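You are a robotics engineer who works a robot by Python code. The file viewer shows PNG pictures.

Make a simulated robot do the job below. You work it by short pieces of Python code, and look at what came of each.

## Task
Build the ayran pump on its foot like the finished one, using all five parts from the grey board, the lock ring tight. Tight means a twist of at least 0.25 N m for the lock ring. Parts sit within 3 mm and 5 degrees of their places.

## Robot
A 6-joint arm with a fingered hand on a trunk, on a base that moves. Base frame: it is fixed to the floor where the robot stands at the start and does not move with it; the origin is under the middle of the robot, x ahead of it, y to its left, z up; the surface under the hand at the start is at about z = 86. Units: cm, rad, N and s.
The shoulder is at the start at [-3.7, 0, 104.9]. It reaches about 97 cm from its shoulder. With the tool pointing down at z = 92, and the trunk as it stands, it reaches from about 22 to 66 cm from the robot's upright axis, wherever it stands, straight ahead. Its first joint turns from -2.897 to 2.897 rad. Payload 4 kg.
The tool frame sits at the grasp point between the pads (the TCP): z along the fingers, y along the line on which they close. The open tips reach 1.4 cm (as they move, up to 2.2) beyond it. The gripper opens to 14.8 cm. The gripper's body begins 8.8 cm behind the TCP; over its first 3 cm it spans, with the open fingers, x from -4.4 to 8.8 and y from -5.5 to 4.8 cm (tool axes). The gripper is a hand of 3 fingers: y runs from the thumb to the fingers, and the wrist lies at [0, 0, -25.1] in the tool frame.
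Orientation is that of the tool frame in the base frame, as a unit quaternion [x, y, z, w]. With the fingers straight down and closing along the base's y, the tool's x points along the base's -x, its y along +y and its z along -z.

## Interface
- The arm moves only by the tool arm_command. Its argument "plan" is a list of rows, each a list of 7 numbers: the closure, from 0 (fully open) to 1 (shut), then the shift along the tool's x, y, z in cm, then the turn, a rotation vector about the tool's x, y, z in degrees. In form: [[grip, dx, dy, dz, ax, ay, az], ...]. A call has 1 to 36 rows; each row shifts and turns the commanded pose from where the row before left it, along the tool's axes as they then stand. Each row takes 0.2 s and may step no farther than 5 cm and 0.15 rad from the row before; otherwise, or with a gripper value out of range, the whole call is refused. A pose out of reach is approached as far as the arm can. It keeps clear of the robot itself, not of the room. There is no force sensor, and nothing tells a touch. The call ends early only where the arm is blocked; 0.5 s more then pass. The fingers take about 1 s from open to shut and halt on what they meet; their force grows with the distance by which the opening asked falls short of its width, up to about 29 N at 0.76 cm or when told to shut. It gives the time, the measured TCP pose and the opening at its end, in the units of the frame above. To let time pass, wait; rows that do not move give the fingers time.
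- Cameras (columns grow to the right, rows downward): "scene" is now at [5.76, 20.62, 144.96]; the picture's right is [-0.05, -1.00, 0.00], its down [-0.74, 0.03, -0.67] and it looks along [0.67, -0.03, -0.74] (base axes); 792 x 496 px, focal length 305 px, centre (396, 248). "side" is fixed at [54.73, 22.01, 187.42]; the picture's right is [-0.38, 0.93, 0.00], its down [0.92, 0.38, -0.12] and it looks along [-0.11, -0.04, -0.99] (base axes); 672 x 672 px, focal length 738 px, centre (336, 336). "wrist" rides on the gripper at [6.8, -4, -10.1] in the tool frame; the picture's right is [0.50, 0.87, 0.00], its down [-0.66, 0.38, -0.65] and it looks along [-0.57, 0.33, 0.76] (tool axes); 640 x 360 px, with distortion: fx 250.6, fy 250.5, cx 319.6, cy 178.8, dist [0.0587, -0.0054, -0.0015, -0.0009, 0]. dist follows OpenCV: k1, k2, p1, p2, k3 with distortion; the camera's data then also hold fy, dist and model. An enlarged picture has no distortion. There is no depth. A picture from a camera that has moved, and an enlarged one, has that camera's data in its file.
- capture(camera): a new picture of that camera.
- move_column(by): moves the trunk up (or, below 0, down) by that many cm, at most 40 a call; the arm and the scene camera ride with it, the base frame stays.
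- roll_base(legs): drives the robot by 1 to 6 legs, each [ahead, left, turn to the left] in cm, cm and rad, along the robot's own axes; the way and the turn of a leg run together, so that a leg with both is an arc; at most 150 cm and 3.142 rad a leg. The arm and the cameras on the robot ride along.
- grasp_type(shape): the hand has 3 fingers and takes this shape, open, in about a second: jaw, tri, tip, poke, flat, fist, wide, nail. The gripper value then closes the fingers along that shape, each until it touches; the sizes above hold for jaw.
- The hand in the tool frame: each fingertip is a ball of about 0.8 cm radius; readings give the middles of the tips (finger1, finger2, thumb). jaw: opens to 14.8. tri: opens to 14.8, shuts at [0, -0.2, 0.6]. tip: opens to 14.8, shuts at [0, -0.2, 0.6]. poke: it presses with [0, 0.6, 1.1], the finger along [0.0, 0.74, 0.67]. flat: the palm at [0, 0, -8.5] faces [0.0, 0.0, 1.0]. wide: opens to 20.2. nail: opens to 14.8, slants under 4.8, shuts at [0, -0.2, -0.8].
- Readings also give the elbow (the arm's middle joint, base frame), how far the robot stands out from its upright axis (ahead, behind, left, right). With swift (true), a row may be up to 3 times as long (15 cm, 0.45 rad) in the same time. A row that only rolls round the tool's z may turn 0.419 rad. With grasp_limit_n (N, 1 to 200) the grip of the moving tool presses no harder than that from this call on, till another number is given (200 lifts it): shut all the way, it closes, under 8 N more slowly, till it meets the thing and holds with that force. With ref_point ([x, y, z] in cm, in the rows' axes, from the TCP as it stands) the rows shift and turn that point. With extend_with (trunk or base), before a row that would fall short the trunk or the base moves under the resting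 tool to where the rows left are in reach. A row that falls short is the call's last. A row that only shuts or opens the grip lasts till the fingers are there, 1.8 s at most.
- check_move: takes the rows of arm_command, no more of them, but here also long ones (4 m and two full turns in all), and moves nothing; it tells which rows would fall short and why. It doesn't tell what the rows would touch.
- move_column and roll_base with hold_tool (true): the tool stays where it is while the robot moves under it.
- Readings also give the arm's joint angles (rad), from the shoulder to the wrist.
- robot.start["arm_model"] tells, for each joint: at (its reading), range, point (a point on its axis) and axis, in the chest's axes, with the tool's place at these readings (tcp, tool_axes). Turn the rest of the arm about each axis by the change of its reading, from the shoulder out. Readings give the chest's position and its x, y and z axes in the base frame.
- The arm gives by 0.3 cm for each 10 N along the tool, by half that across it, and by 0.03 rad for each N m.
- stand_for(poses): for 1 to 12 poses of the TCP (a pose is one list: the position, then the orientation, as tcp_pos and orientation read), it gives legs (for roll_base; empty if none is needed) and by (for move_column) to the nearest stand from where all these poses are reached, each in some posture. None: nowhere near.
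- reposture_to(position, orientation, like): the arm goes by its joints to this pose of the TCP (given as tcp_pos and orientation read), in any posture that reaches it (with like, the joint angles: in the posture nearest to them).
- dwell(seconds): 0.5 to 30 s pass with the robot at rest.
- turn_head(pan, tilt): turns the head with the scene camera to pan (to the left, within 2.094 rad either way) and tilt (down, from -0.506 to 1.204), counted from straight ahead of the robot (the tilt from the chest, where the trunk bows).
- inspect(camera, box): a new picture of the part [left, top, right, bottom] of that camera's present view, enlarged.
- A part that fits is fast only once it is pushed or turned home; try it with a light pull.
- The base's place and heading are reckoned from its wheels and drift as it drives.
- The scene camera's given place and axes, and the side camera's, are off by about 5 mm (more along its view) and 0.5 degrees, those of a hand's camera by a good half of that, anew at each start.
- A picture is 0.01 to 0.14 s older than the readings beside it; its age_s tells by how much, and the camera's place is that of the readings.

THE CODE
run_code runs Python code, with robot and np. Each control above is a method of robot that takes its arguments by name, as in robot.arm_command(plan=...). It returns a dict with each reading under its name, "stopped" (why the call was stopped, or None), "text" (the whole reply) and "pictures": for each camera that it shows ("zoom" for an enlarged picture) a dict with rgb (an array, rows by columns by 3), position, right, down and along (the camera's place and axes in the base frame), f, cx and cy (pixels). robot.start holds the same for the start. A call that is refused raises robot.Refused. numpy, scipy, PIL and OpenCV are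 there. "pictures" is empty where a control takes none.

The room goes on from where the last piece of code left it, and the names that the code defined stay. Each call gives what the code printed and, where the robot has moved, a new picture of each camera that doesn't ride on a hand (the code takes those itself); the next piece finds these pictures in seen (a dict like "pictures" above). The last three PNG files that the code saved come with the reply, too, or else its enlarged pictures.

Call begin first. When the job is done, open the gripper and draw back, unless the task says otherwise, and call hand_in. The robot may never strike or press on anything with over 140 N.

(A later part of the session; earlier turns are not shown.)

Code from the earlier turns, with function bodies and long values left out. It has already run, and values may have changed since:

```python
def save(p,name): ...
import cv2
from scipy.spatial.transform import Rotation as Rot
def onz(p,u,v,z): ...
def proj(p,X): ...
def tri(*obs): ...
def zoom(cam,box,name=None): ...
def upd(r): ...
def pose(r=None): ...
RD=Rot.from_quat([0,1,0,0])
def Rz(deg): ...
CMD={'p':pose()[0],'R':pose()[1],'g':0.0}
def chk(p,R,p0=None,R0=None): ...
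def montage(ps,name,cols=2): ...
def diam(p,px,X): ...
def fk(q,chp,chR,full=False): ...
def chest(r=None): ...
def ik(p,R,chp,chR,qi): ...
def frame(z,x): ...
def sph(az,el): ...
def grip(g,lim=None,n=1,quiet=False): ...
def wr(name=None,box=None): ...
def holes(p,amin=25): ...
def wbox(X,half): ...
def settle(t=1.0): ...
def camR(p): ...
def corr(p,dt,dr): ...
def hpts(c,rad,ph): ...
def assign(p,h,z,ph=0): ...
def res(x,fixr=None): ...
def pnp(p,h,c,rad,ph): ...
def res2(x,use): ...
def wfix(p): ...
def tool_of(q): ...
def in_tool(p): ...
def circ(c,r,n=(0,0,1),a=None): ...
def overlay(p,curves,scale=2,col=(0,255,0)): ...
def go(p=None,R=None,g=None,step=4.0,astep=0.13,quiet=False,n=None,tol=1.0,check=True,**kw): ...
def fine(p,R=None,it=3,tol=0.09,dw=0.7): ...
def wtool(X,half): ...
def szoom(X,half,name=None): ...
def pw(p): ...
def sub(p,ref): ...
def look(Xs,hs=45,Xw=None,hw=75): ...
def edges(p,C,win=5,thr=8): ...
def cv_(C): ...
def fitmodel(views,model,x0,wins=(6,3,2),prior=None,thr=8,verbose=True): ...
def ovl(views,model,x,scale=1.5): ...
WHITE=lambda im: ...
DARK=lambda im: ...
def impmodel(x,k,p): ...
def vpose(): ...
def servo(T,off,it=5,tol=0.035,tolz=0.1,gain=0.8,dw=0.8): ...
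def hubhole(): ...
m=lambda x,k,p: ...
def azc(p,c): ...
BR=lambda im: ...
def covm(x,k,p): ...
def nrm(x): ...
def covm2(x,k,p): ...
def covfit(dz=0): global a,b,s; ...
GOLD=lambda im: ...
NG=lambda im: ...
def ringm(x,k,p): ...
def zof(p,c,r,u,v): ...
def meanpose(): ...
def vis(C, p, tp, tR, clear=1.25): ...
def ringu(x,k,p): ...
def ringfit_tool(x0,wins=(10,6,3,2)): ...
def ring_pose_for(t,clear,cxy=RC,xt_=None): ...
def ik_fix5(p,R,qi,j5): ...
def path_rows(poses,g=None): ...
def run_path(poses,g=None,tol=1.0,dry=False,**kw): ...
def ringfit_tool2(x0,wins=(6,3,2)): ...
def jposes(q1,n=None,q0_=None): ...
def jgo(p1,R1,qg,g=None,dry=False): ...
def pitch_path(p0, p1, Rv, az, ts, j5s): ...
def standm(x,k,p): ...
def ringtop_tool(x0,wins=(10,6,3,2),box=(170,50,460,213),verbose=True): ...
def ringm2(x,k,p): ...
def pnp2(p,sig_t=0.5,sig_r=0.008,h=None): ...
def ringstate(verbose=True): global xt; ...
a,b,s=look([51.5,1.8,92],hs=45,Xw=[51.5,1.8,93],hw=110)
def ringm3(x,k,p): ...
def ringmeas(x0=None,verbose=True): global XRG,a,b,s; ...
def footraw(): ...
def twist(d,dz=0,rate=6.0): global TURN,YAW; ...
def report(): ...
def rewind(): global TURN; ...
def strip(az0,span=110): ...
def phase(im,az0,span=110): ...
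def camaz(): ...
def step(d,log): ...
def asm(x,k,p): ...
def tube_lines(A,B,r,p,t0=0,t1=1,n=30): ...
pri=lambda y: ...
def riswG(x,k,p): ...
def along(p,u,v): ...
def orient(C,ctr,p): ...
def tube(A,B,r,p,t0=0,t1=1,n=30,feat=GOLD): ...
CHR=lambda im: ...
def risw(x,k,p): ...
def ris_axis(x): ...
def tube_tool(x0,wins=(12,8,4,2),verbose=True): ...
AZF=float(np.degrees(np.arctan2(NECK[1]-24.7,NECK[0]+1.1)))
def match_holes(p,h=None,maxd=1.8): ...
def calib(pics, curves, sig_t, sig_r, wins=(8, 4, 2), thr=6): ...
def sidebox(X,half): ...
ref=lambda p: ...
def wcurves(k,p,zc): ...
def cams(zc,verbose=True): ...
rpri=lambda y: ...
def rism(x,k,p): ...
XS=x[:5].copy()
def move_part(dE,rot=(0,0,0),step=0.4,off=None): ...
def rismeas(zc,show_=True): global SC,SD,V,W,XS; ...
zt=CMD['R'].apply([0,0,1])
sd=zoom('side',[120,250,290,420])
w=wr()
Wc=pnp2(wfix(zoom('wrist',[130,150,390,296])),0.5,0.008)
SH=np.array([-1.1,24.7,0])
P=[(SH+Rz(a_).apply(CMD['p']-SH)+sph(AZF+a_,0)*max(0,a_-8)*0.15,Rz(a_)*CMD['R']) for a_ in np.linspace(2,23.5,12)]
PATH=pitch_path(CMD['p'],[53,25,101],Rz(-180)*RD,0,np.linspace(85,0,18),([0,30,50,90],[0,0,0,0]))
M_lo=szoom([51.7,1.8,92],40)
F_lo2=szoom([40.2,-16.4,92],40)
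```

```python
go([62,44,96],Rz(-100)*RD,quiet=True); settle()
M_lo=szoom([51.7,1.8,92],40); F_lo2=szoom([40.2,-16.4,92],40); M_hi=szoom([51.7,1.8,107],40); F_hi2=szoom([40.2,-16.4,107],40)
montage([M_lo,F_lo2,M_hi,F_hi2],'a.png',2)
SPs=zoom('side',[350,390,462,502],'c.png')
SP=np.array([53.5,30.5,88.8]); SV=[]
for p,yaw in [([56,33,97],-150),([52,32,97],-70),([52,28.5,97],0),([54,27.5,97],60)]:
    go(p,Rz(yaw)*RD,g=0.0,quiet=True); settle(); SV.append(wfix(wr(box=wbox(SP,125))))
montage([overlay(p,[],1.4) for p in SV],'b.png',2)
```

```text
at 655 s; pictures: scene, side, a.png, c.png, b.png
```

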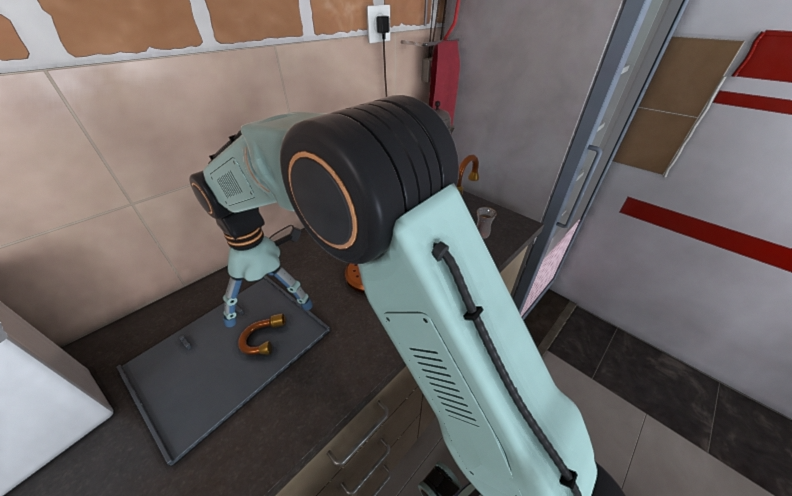

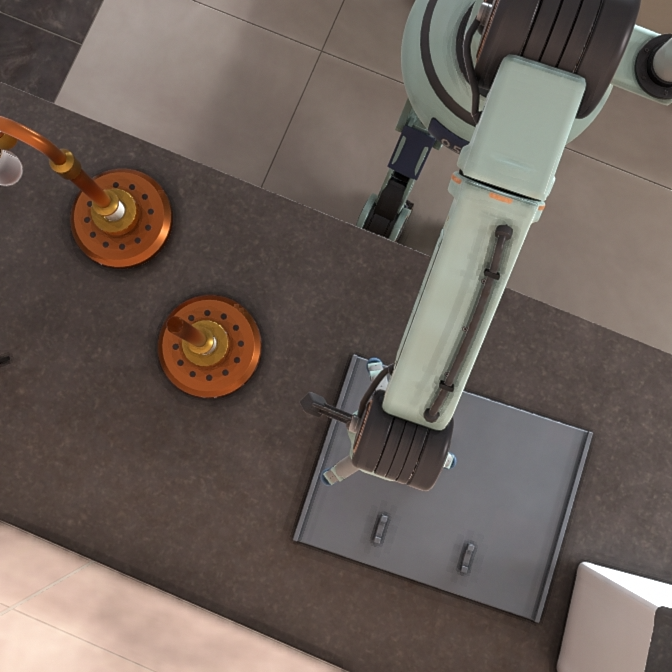

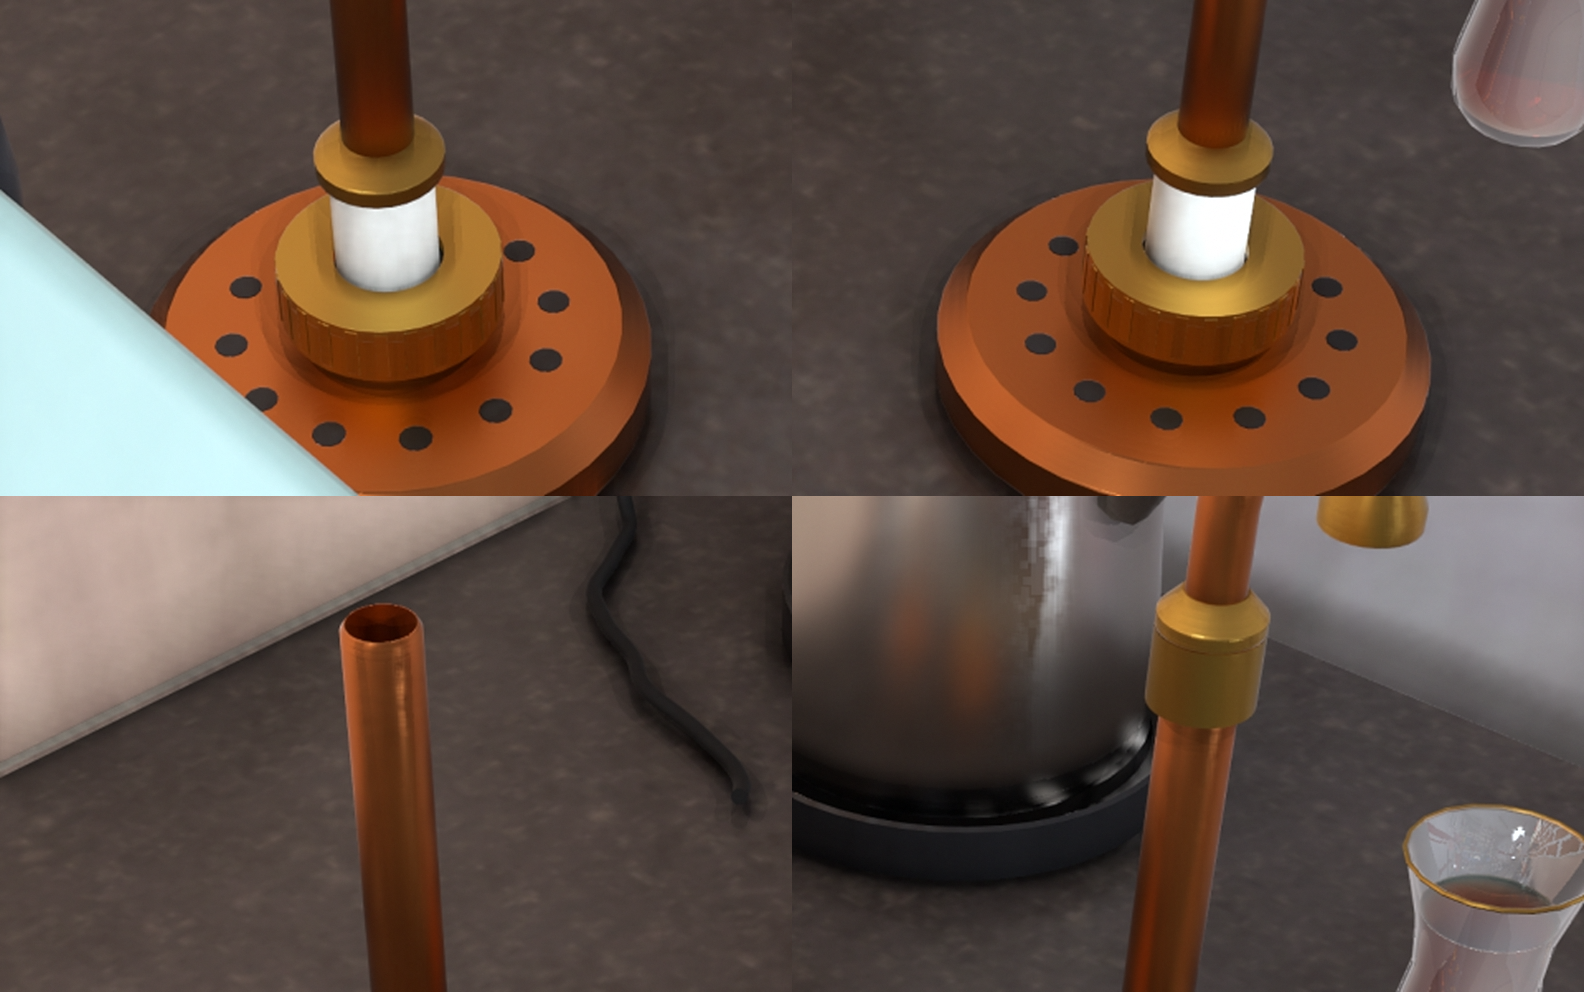

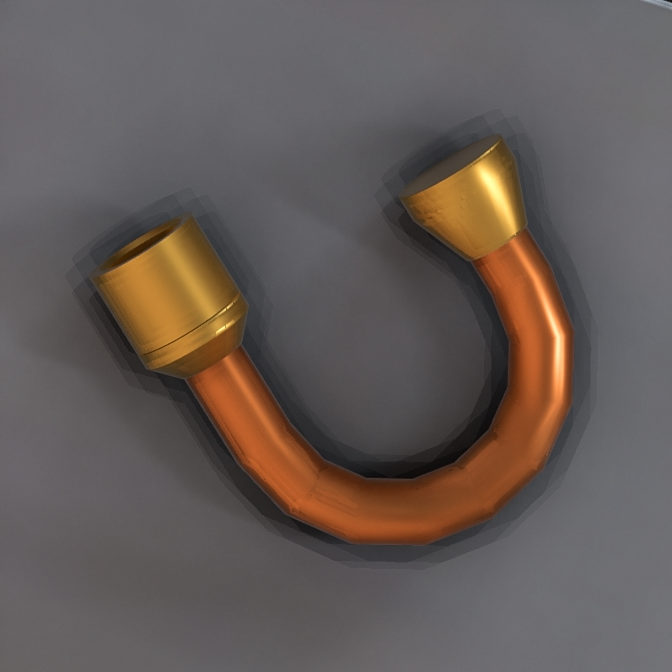

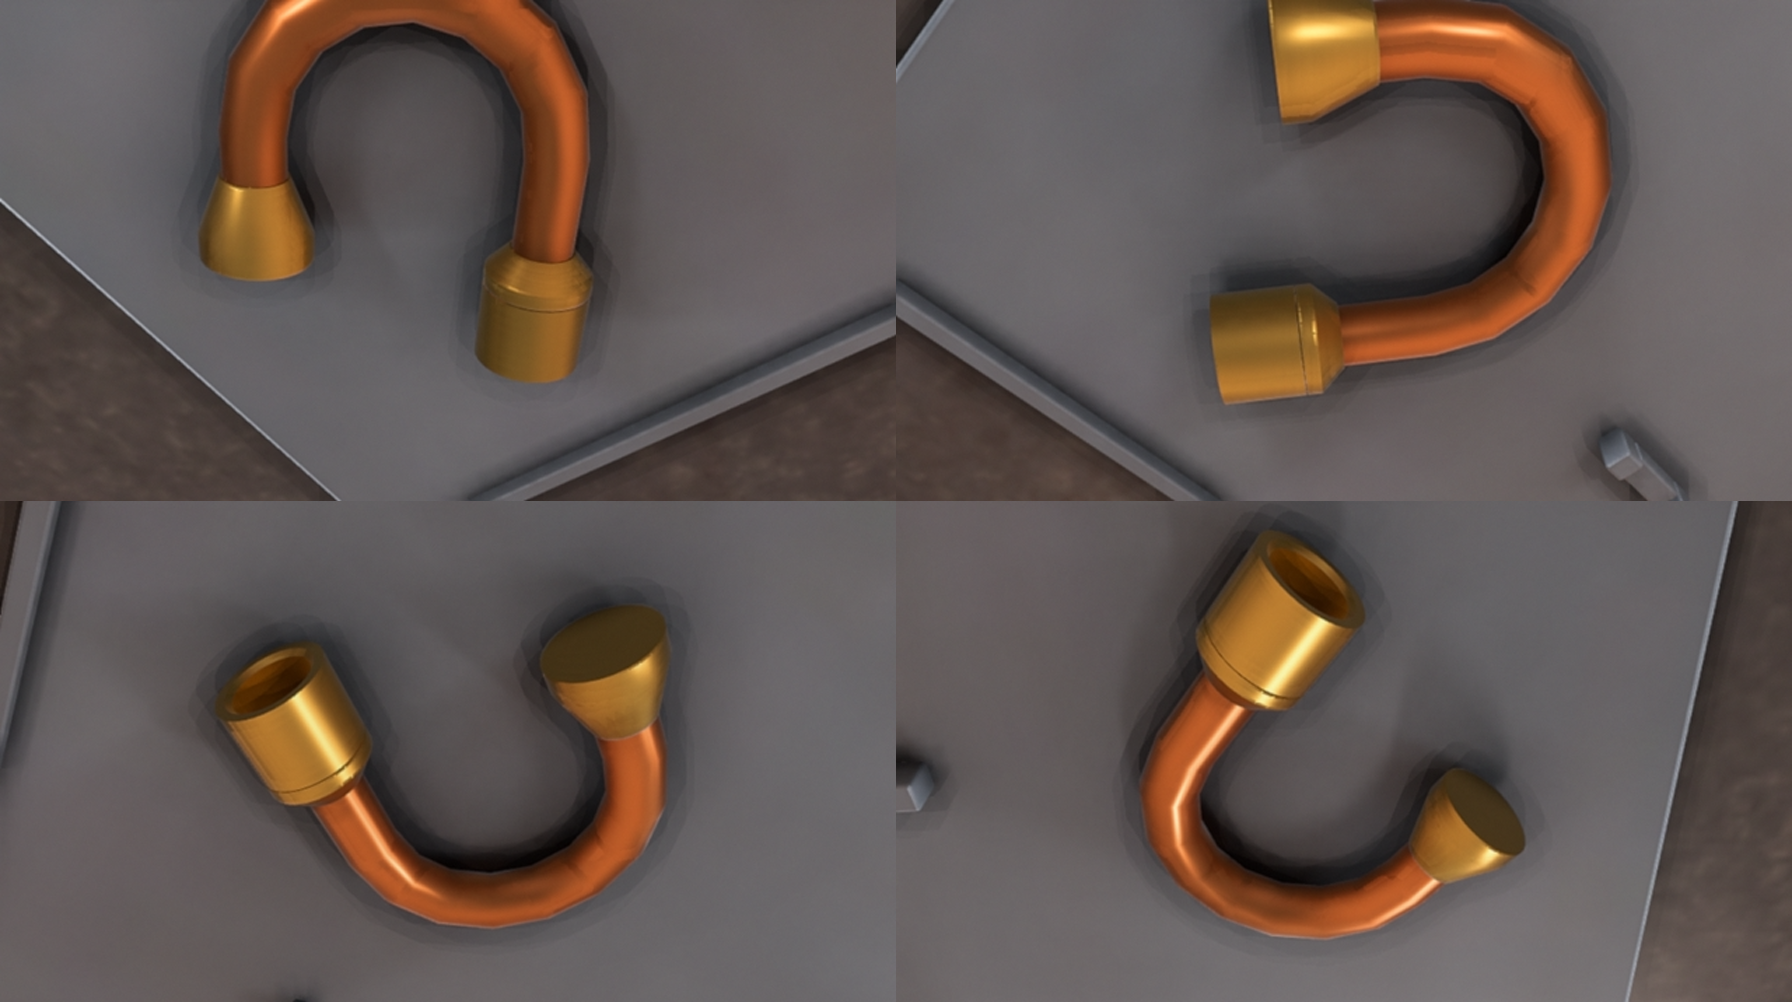

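```python
import inspect as _i
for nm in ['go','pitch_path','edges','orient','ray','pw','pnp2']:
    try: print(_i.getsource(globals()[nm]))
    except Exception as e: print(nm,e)
montage([cv2.resize(np.asarray(p['rgb']),None,fx=1.4,fy=1.4,interpolation=cv2.INTER_CUBIC) for p in SV],'sv.png',2)
save(SPs,'sps.png')
for p in SV+[SPs]: print(np.round(p['position'],2),np.round(p['along'],3),p['f'],p['rgb'].shape)
print(GOLD,NG,CHR)
```

```text
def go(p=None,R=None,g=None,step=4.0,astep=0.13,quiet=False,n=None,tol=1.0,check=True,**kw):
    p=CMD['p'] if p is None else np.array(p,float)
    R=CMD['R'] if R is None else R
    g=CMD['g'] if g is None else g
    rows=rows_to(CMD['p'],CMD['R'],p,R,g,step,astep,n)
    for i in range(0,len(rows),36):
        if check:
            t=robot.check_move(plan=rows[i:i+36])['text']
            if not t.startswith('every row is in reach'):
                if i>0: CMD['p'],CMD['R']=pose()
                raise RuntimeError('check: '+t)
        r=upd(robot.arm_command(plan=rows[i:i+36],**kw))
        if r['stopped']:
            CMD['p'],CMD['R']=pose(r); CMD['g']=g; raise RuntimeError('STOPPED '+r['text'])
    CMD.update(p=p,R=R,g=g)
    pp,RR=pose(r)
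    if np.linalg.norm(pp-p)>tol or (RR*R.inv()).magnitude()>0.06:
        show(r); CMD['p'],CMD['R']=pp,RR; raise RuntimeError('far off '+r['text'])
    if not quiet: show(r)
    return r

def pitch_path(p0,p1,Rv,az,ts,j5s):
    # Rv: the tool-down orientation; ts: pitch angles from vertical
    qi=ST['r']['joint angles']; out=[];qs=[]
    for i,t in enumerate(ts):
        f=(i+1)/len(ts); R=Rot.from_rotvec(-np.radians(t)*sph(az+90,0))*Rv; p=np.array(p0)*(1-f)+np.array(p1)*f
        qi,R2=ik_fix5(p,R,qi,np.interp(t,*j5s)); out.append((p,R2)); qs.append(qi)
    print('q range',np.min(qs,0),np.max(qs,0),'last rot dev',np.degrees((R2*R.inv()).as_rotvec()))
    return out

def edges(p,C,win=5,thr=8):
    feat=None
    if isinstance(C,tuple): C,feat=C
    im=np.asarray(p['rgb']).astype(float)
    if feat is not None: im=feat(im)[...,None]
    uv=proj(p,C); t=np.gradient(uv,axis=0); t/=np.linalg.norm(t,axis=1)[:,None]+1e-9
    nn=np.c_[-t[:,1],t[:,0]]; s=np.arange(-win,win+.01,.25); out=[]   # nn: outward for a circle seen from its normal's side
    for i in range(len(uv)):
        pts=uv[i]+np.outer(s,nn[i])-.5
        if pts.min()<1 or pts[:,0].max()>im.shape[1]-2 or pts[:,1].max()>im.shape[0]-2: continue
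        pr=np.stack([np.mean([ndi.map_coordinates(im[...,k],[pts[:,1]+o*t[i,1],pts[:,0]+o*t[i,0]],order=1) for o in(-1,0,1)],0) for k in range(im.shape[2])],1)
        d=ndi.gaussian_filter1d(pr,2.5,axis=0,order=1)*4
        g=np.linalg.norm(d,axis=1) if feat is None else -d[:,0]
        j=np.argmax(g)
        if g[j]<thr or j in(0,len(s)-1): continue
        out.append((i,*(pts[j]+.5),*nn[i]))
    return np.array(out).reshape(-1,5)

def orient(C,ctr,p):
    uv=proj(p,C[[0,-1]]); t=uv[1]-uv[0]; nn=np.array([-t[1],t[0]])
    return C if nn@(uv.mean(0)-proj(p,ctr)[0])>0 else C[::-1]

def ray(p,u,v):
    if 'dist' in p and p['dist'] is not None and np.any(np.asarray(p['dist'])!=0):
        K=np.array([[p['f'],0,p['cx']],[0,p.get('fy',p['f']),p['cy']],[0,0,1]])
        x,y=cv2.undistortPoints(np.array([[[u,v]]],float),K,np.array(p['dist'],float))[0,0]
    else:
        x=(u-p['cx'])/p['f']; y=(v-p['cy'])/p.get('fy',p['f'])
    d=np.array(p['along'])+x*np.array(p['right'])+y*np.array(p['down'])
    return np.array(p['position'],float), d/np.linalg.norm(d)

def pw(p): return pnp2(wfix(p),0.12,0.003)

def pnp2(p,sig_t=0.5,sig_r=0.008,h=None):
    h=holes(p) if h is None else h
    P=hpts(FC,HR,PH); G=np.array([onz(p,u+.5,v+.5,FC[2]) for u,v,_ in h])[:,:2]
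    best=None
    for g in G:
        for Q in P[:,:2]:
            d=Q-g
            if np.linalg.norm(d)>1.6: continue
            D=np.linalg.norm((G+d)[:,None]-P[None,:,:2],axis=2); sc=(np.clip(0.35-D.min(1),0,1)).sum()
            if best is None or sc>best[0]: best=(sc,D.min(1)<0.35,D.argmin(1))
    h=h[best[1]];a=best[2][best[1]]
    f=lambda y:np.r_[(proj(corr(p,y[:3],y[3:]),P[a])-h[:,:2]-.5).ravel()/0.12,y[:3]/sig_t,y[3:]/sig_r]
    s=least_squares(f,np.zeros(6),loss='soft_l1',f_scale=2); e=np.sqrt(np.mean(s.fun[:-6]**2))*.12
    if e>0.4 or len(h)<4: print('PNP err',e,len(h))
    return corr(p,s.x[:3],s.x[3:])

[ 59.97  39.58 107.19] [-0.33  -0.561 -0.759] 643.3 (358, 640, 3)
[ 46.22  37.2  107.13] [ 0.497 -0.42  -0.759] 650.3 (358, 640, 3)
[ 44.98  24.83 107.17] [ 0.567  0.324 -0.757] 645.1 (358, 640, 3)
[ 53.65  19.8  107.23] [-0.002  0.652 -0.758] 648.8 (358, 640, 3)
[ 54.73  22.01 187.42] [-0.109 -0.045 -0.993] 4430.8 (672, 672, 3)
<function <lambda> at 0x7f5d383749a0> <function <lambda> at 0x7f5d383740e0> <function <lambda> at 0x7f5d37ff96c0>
at 655 s; pictures: sv.png, sps.png
```

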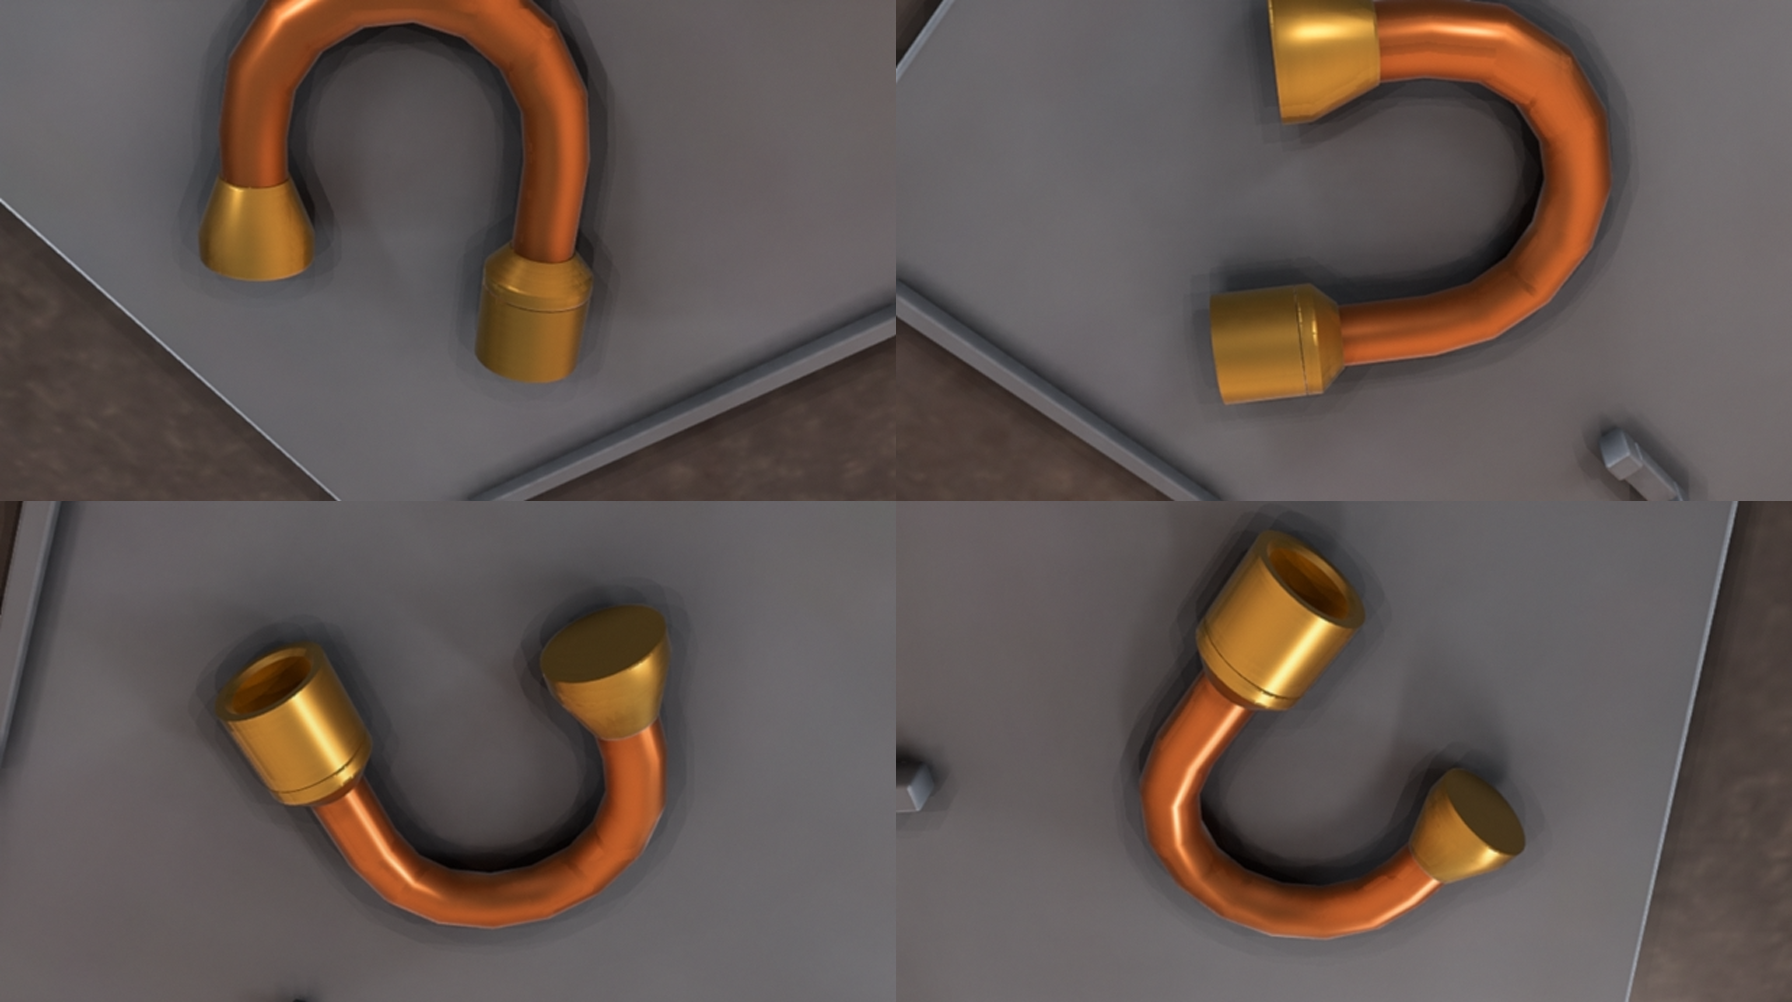

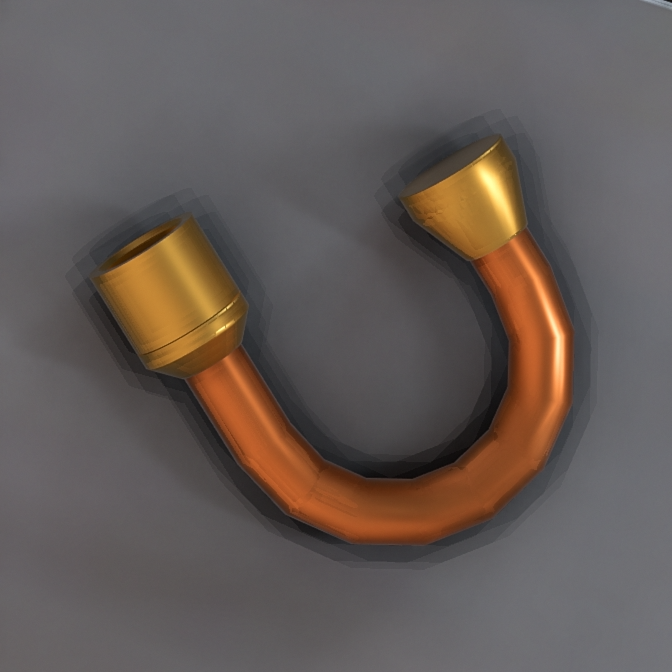

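```python
m0,e=tri((SV[2],270/1.4,(680-501)/1.4),(SV[3],(1311-896)/1.4,(579-501)/1.4)); print('mouth',m0,e)
n0,e=tri((SV[2],603/1.4,(643-501)/1.4),(SV[3],(1487-896)/1.4,(810-501)/1.4)); print('nozzle',n0,e)
def sp_frame(x,R0): return np.array(x[:3]),Rot.from_rotvec(x[3:6])*R0
def torus_sil(c,e1,e2,Rb,r,p,a0,a1,n=40):
    a=np.radians(np.linspace(a0,a1,n)); C=c+Rb*(np.outer(np.cos(a),e1)+np.outer(np.sin(a),e2)); T=-np.outer(np.sin(a),e1)+np.outer(np.cos(a),e2)
    V=p['position']-C; V-=T*(V*T).sum(1)[:,None]; D=np.linalg.norm(V,axis=1)[:,None]; V/=D; W=np.cross(T,V); ca=r/D; sa=np.sqrt(1-ca*ca)
    return [(C+r*(ca*V+sa*W),C),(C+r*(ca*V-sa*W),C)]
def ori2(S,C,p):
    i=len(S)//2; uv=proj(p,S[[i-1,i,i+1]]); t=uv[2]-uv[0]; nn=np.array([-t[1],t[0]])
    return S if nn@(uv[1]-proj(p,C[i])[0])>0 else S[::-1]
def sil_arc(c,r,ax,p,half=80,n=40):
    # the arc of an end circle (outward axis ax) that is part of the outline
    v=p['position']-c; facing=v@ax>0; u=v-ax*(v@ax); u/=np.linalg.norm(u); u=-u if facing else u; w=np.cross(ax,u)
    a=np.radians(np.linspace(-half,half,n)); S=c+r*(np.outer(np.cos(a),u)+np.outer(np.sin(a),w))
    return ori2(S,np.tile(c-ax*1.0,(n,1)),p)
def spout_curves(O,R,d,p,parts='smtbn'):
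    rs,Rb,H,rt,hn,rn=d; ex,ey,ez=R.as_matrix().T; out=[]
    if 's' in parts: out+=tube(O,O+ez*2.0,rs,p,0.1,0.9,20)
    if 'm' in parts: out.append((sil_arc(O,rs,-ez,p),GOLD))
    if 't' in parts: out+=tube(O+ez*3.5,O+ez*H,rt,p,0.1,0.9,14)
    if 'b' in parts: out+=[(ori2(S,C,p),GOLD) for S,C in torus_sil(O+ez*H+ex*Rb,-ex,ez,Rb,rt,p,5,175)]
    if 'n' in parts: out.append((sil_arc(O+ex*2*Rb+ez*hn,rn,-ez,p),GOLD))
    return out
ez0=np.array([0.58,0.81,-0.1]); R0s=frame(ez0,n0-m0)
x0=np.r_[m0,0,0,0,1.3,3.4,5.3,0.75,(n0-m0)@R0s.as_matrix()[:,2],1.3]
mod=lambda x,k,p: spout_curves(*sp_frame(x,R0s),x[6:],p)
xs=fitmodel(SV,mod,x0,wins=(14,8,4,2),thr=5)
O_b,R_b=sp_frame(xs,R0s); DSP=xs[6:]; print(O_b,R_b.as_matrix().T,DSP)
montage(ovl(SV,mod,xs,1.4),'sv.png',2)
```

```text
mouth [53.849 26.587 88.857] [0.07, 0.07]
nozzle [49.622 32.297 88.752] [0.04, 0.04]
fit [53.848 26.623 88.954 -0.006 -0.003 -0.005  1.309  3.339  5.131  0.704
  2.197  1.331] n [[20, 20, 40, 14, 14, 20, 40, 40], [20, 20, 40, 14, 14, 36, 40, 27], [20, 20, 24, 14, 14, 40, 40, 13], [20, 20, 40, 14, 14, 40, 40, 40]] med 0.5 inl 0.96
[53.848 26.623 88.954] [[-0.809  0.588  0.01 ]
 [ 0.069  0.077  0.995]
 [ 0.584  0.805 -0.103]] [1.309 3.339 5.131 0.704 2.197 1.331]
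at 655 s; pictures: sv.png
```

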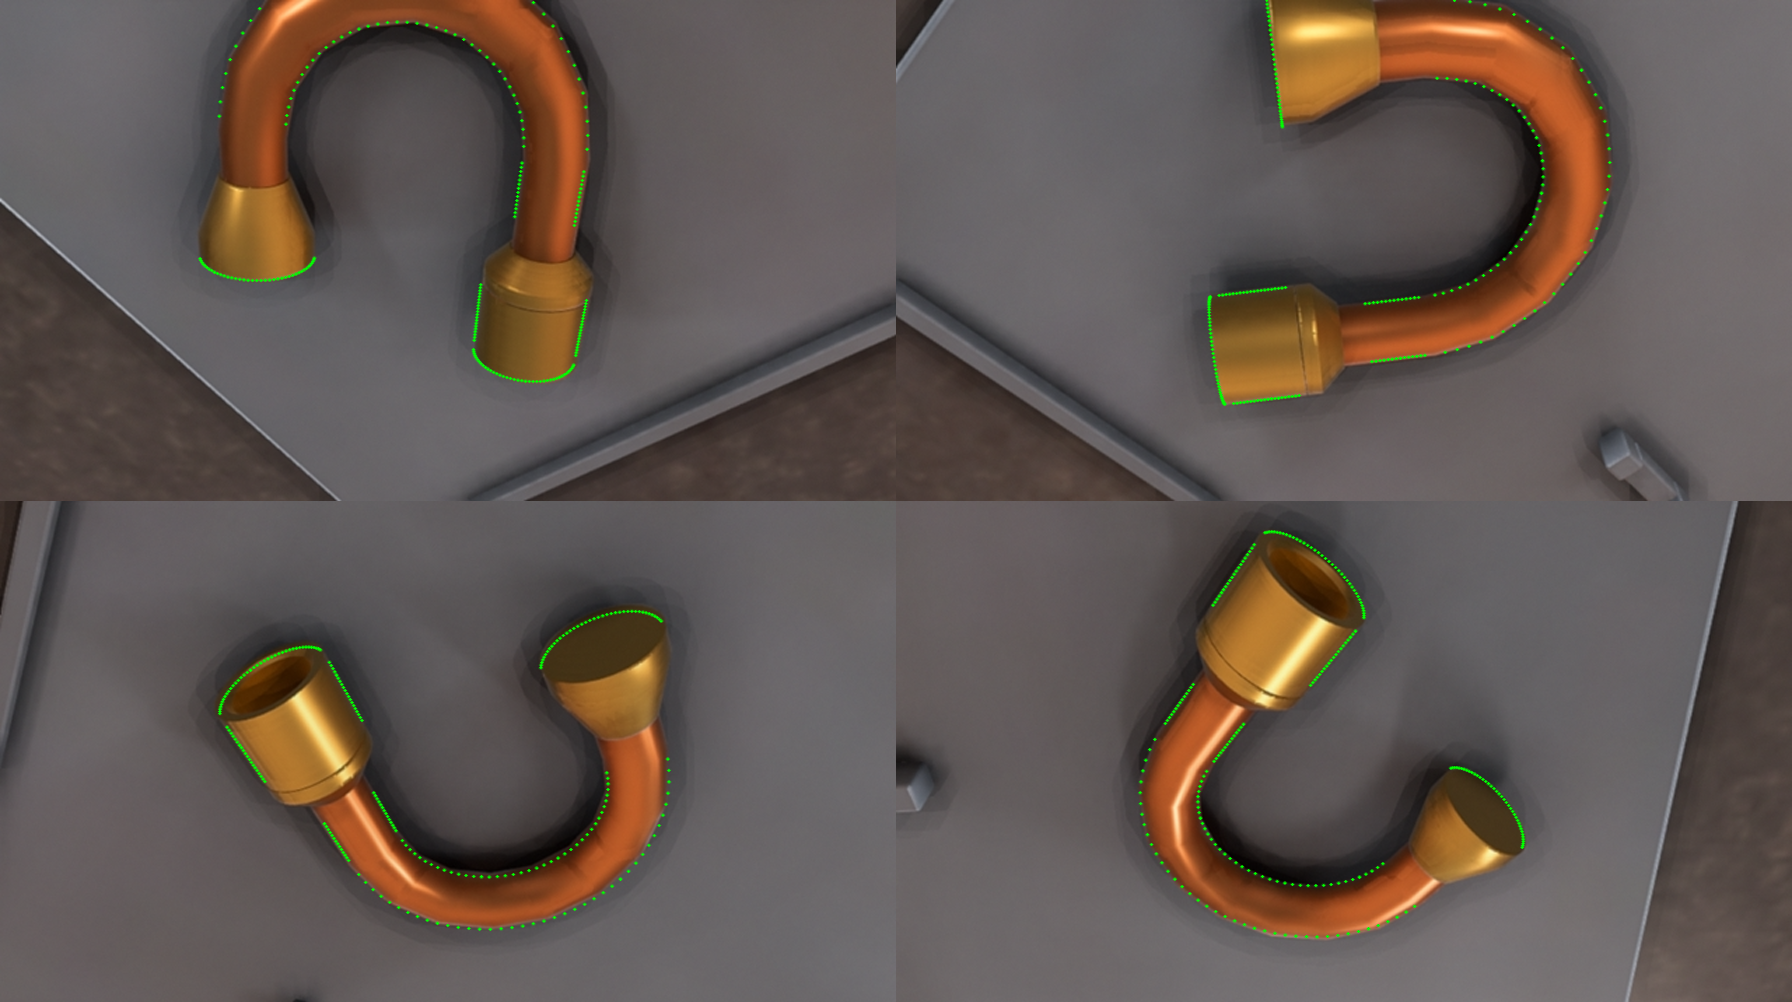

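```python
import datetime; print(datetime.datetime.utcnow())
a=zoom('side',sidebox([40.2,-18,108],70)); b=robot.capture(camera='side')['pictures']['side']
montage([a,b],'fin.png',2); FIN_SD=a
print(a['f'],a['cx'],a['cy'])
```

```text
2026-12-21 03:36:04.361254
Traceback (most recent call last):
  File "code93", line 2, in <module>
    a=zoom('side',sidebox([40.2,-18,108],70)); b=robot.capture(camera='side')['pictures']['side']
  File "code2", line 27, in zoom
    p=robot.inspect(camera=cam,box=[int(b) for b in box])['pictures']['zoom']
      ~~~~~~~~~~~~~^^^^^^^^^^^^^^^^^^^^^^^^^^^^^^^^^^^^^^
Refused: -16 is not a number from 0 to 672
at 655 s; pictures: none, as the robot has not moved
```

```python
bx=np.array(sidebox([40.2,-18,108],70)); print(bx); bx[[0,2]]-=min(bx[0],0); bx[[1,3]]-=min(bx[1],0)
a=zoom('side',bx); b=robot.capture(camera='side')['pictures']['side']
montage([a,b],'fin.png',2); FIN_SD=a
print(a['f'],a['cx'],a['cy'])
```

```text
[-16.87   94.664 123.13  234.664]
3544.6 1612.8 1161.6
at 655 s; pictures: fin.png
```

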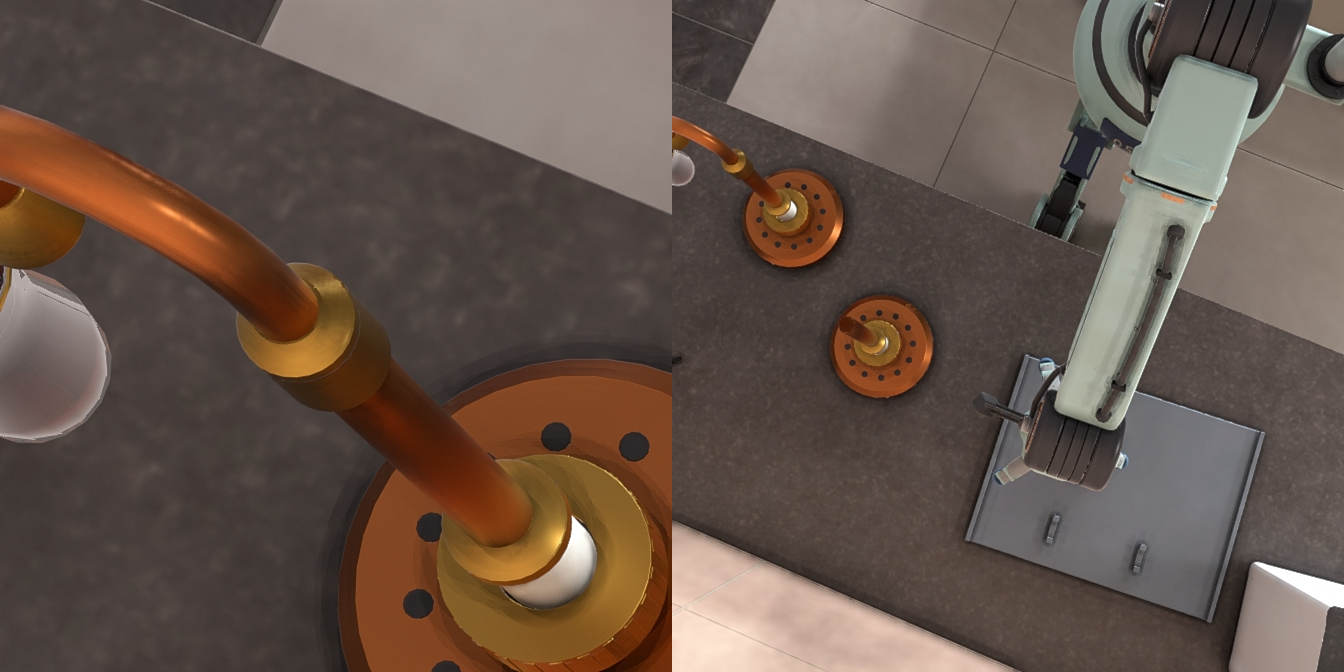

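```python
FIN_SC=szoom([40.2,-19.5,112],34)
sd=dict(FIN_SD); 
vs=[FIN_SC,sd]
Rf0=frame([0,0,1],[0,-1,0])
def modf(x,k,p):
    O=np.array(x[:3]) if k==0 else np.array([x[4],x[5],x[2]])
    return spout_curves(O,Rz(x[3])*Rf0,DSP,p,'stbn' if k==0 else 'stb')
g0=onz(sd,297,320,110.4); print(g0)
x0=[40.2,-16.4,108.1,0,g0[0],g0[1]]
montage(ovl(vs,modf,x0,1.2),'fin.png',2)
```

```text
[ 39.878 -16.106 110.4  ]
at 655 s; pictures: fin.png
```

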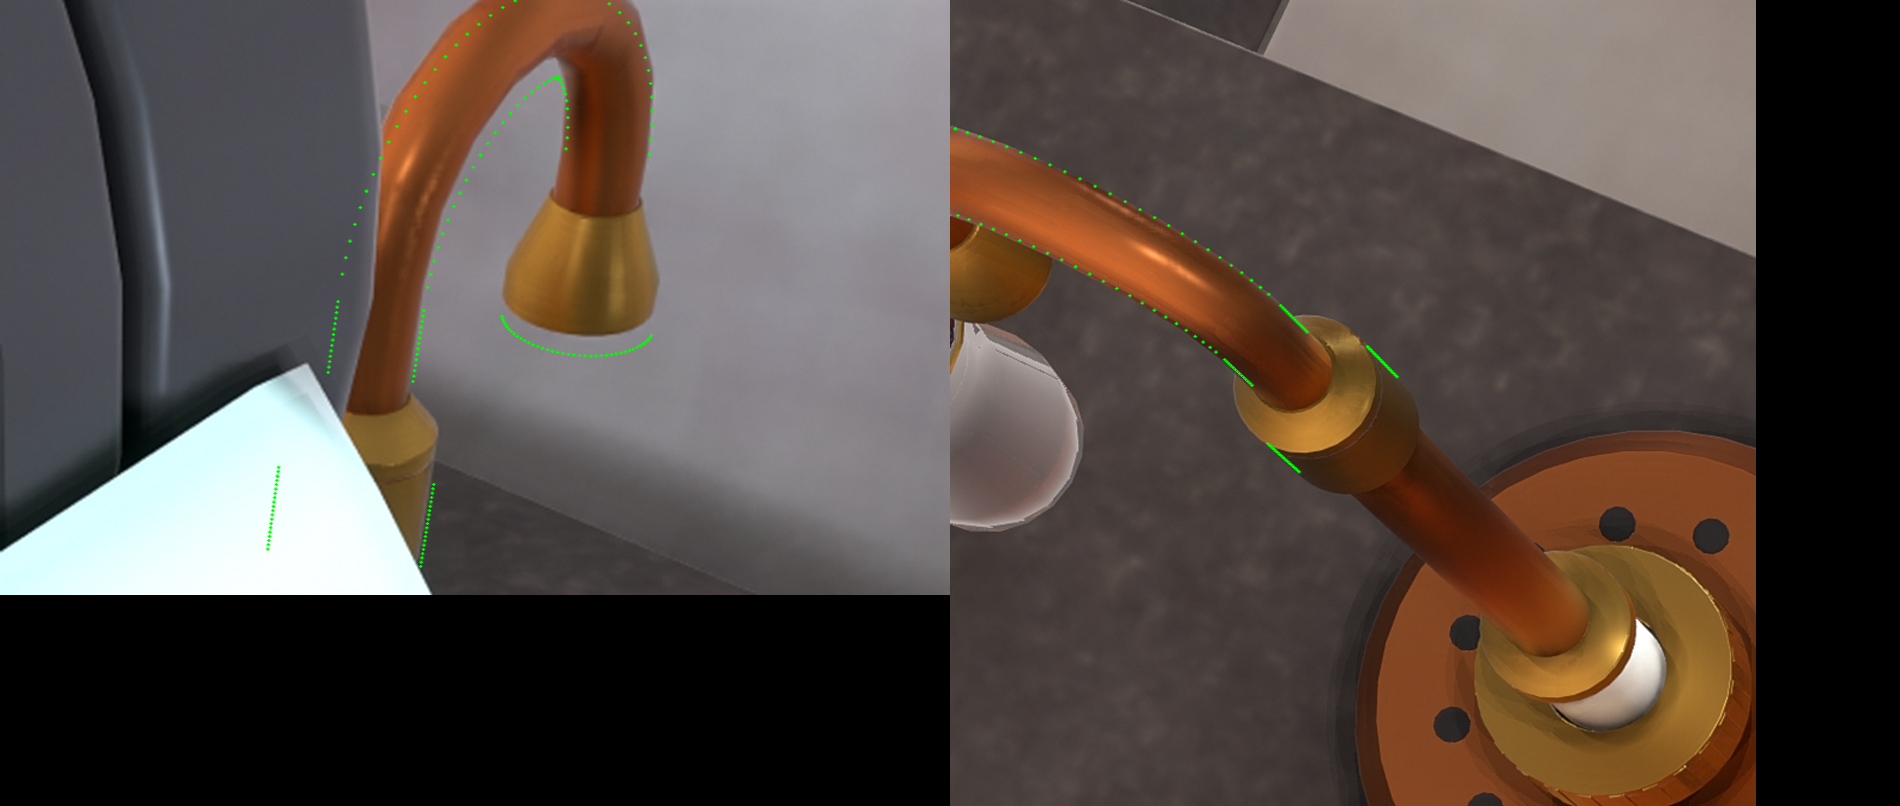

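```python
print('rim',onz(SV[0],470/1.4,497/1.4,88),onz(SV[0],896/1.4,300/1.4,88))
ex,ey,ez=R_b.as_matrix().T
YG=np.degrees(np.arctan2(ez[1],ez[0]))-180; RG=Rz(YG)*RD
GP=O_b+ez*4.3; PG=GP-RG.apply([0,-0.9,0]); PG[2]=GP[2]-0.1+0.55
print(YG,GP,PG)
for nm,v in (('A',[-3.1,1.8,.55]),('B',[3.1,1.8,.55]),('T',[0,-3.6,.55])): print(nm,PG+RG.apply(v))
go([PG[0],PG[1],98],Rz(-30)*RD,quiet=True); go([PG[0],PG[1],97],RG,quiet=True)
grip(0.62,25)
go([PG[0],PG[1],92.5],RG,step=2); settle(0.6)
a=wfix(wr(box=wbox(GP,130)))
p_,R_=pose()
montage([overlay(a,[cv_(C) for C in spout_curves(O_b,R_b,DSP,a)],1.4),cv2.resize(np.asarray(wr()['rgb']),None,fx=1.4,fy=1.4)],'w.png',2)
```

```text
rim [49.377 21.765 88.   ] [62.62  22.663 88.   ]
-125.95165606369632 [56.359 30.085 88.512] [57.088 29.557 88.962]
A [56.725 25.99  88.412]
B [60.365 31.009 88.412]
T [54.174 31.67  88.412]
g 0.62 w 5.65 [[3.1, 1.79, 0.63], [-2.97, 1.79, 0.56], [0.07, -3.59, 0.58]] None
t 664.3 p [56.81 29.49 92.78] err [-0.278 -0.067  0.28 ] Rerr(base,deg) [-0.05  0.1  -0.15] w 5.69 stop None q [-0.094, 0.496, 0.0, 1.421, -0.019, 1.047, 0.724]
at 665 s; pictures: scene, side, w.png
```

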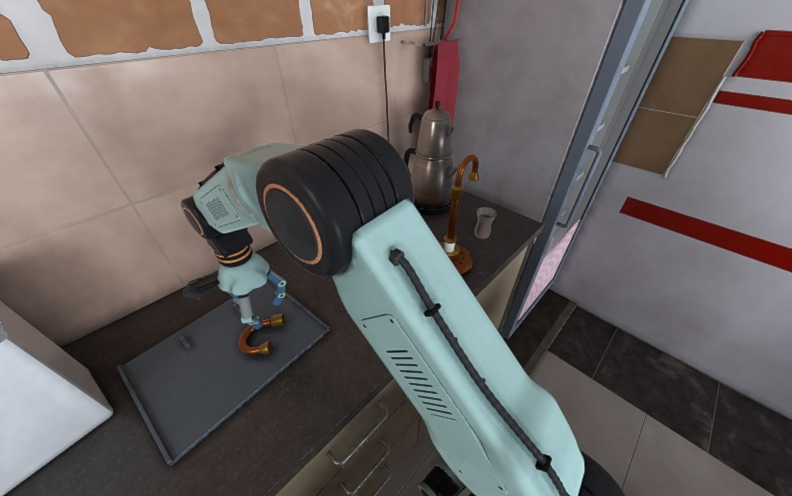

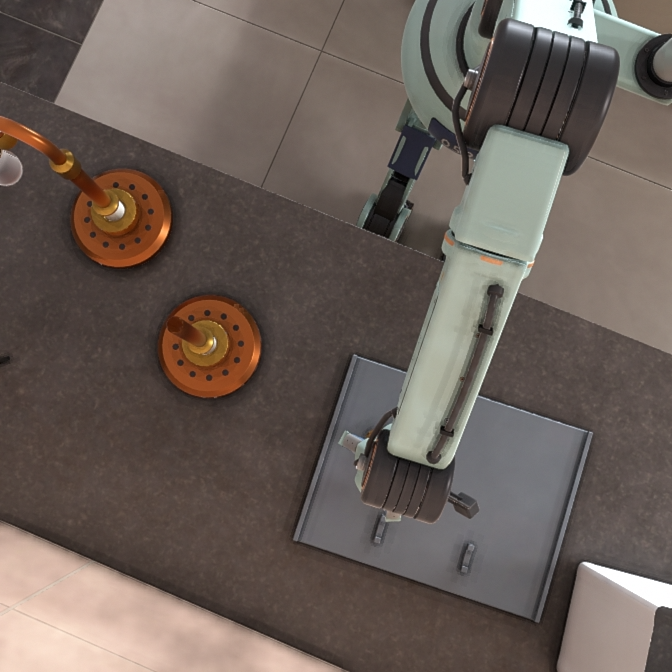

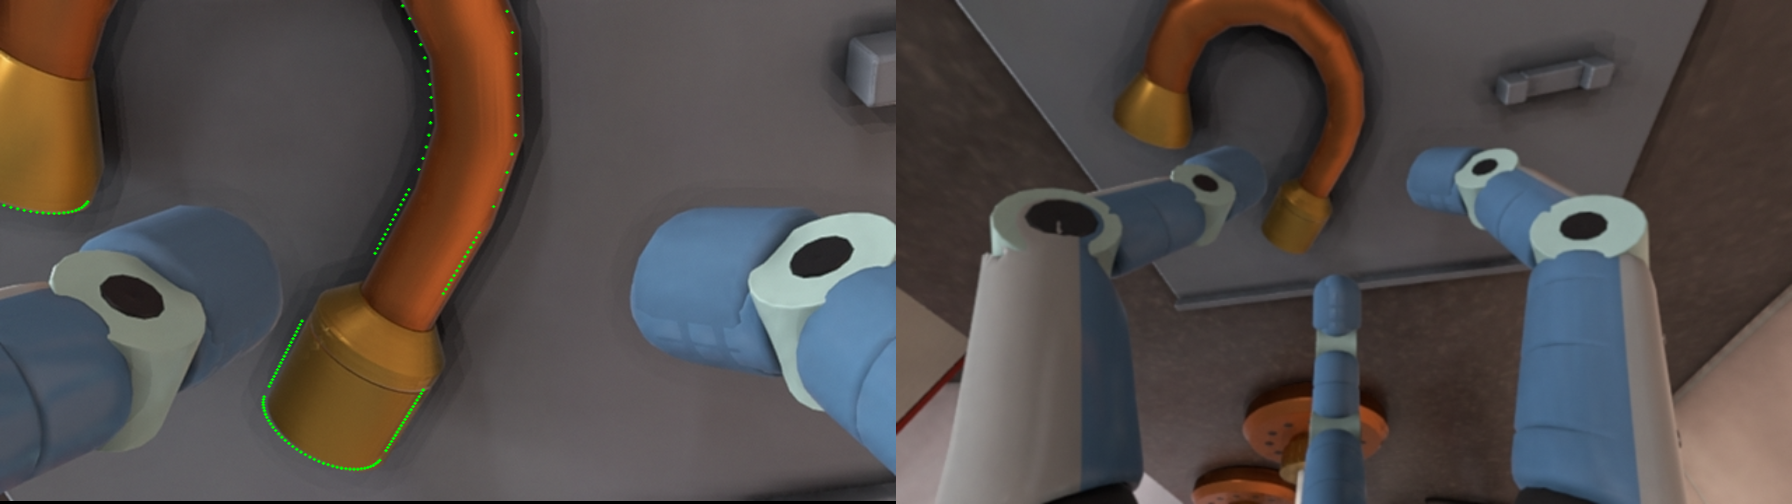

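```python
def spfit(pics,O0,R0,parts='smtbn',wins=(14,7,3),thr=5,sig=None,verbose=True):
    mod=lambda x,k,p: spout_curves(*sp_frame(x,R0),DSP,p,parts if isinstance(parts,str) else parts[k])
    pr=None if sig is None else (lambda y:np.r_[(y[:3]-O0)/sig[0],y[3:]/sig[1]])
    x=fitmodel(pics,mod,np.r_[O0,0,0,0],wins=wins,thr=thr,prior=pr,verbose=verbose)
    return sp_frame(x,R0)
def spov(pics,O,R,sc=1.4): return [overlay(p,[cv_(C) for C in spout_curves(O,R,DSP,p)],sc) for p in pics]
go([PG[0],PG[1],90.6],RG,step=1); settle(0.6)
T1=[in_tool(wr(box=wbox(GP+[-1,1,0],170))),in_tool(wr(box=[110,0,430,180]))]
Ot=RG.inv().apply(O_b-CMD['p']); Rt=RG.inv()*R_b
Ot2,Rt2=spfit(T1,Ot,Rt); print('expected',Ot,'seen',Ot2,np.degrees((Rt2*Rt.inv()).as_rotvec()))
print('grasp pt in tool',Ot2+Rt2.apply([0,0,4.3]))
montage(spov(T1,Ot2,Rt2),'w.png',2)
```

```text
t 665.6 p [56.97 29.67 90.69] err [-0.118  0.113  0.09 ] Rerr(base,deg) [-0.05  0.1  -0.15] w 5.69 stop None q [-0.094, 0.52, 0.0, 1.438, -0.019, 1.005, 0.726]
fit [-4.166 -0.673  1.807 -0.015  0.005 -0.004] n [[20, 20, 40, 14, 14, 17, 32, 40], [2, 20, 1, 14, 14, 26, 40, 40]] med 0.25 inl 0.83
expected [-4.277 -0.9    1.646] seen [-4.166 -0.673  1.807] [-0.843  0.308 -0.219]
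grasp pt in tool [ 0.114 -0.683  2.226]
at 666 s; pictures: scene, side, w.png
```

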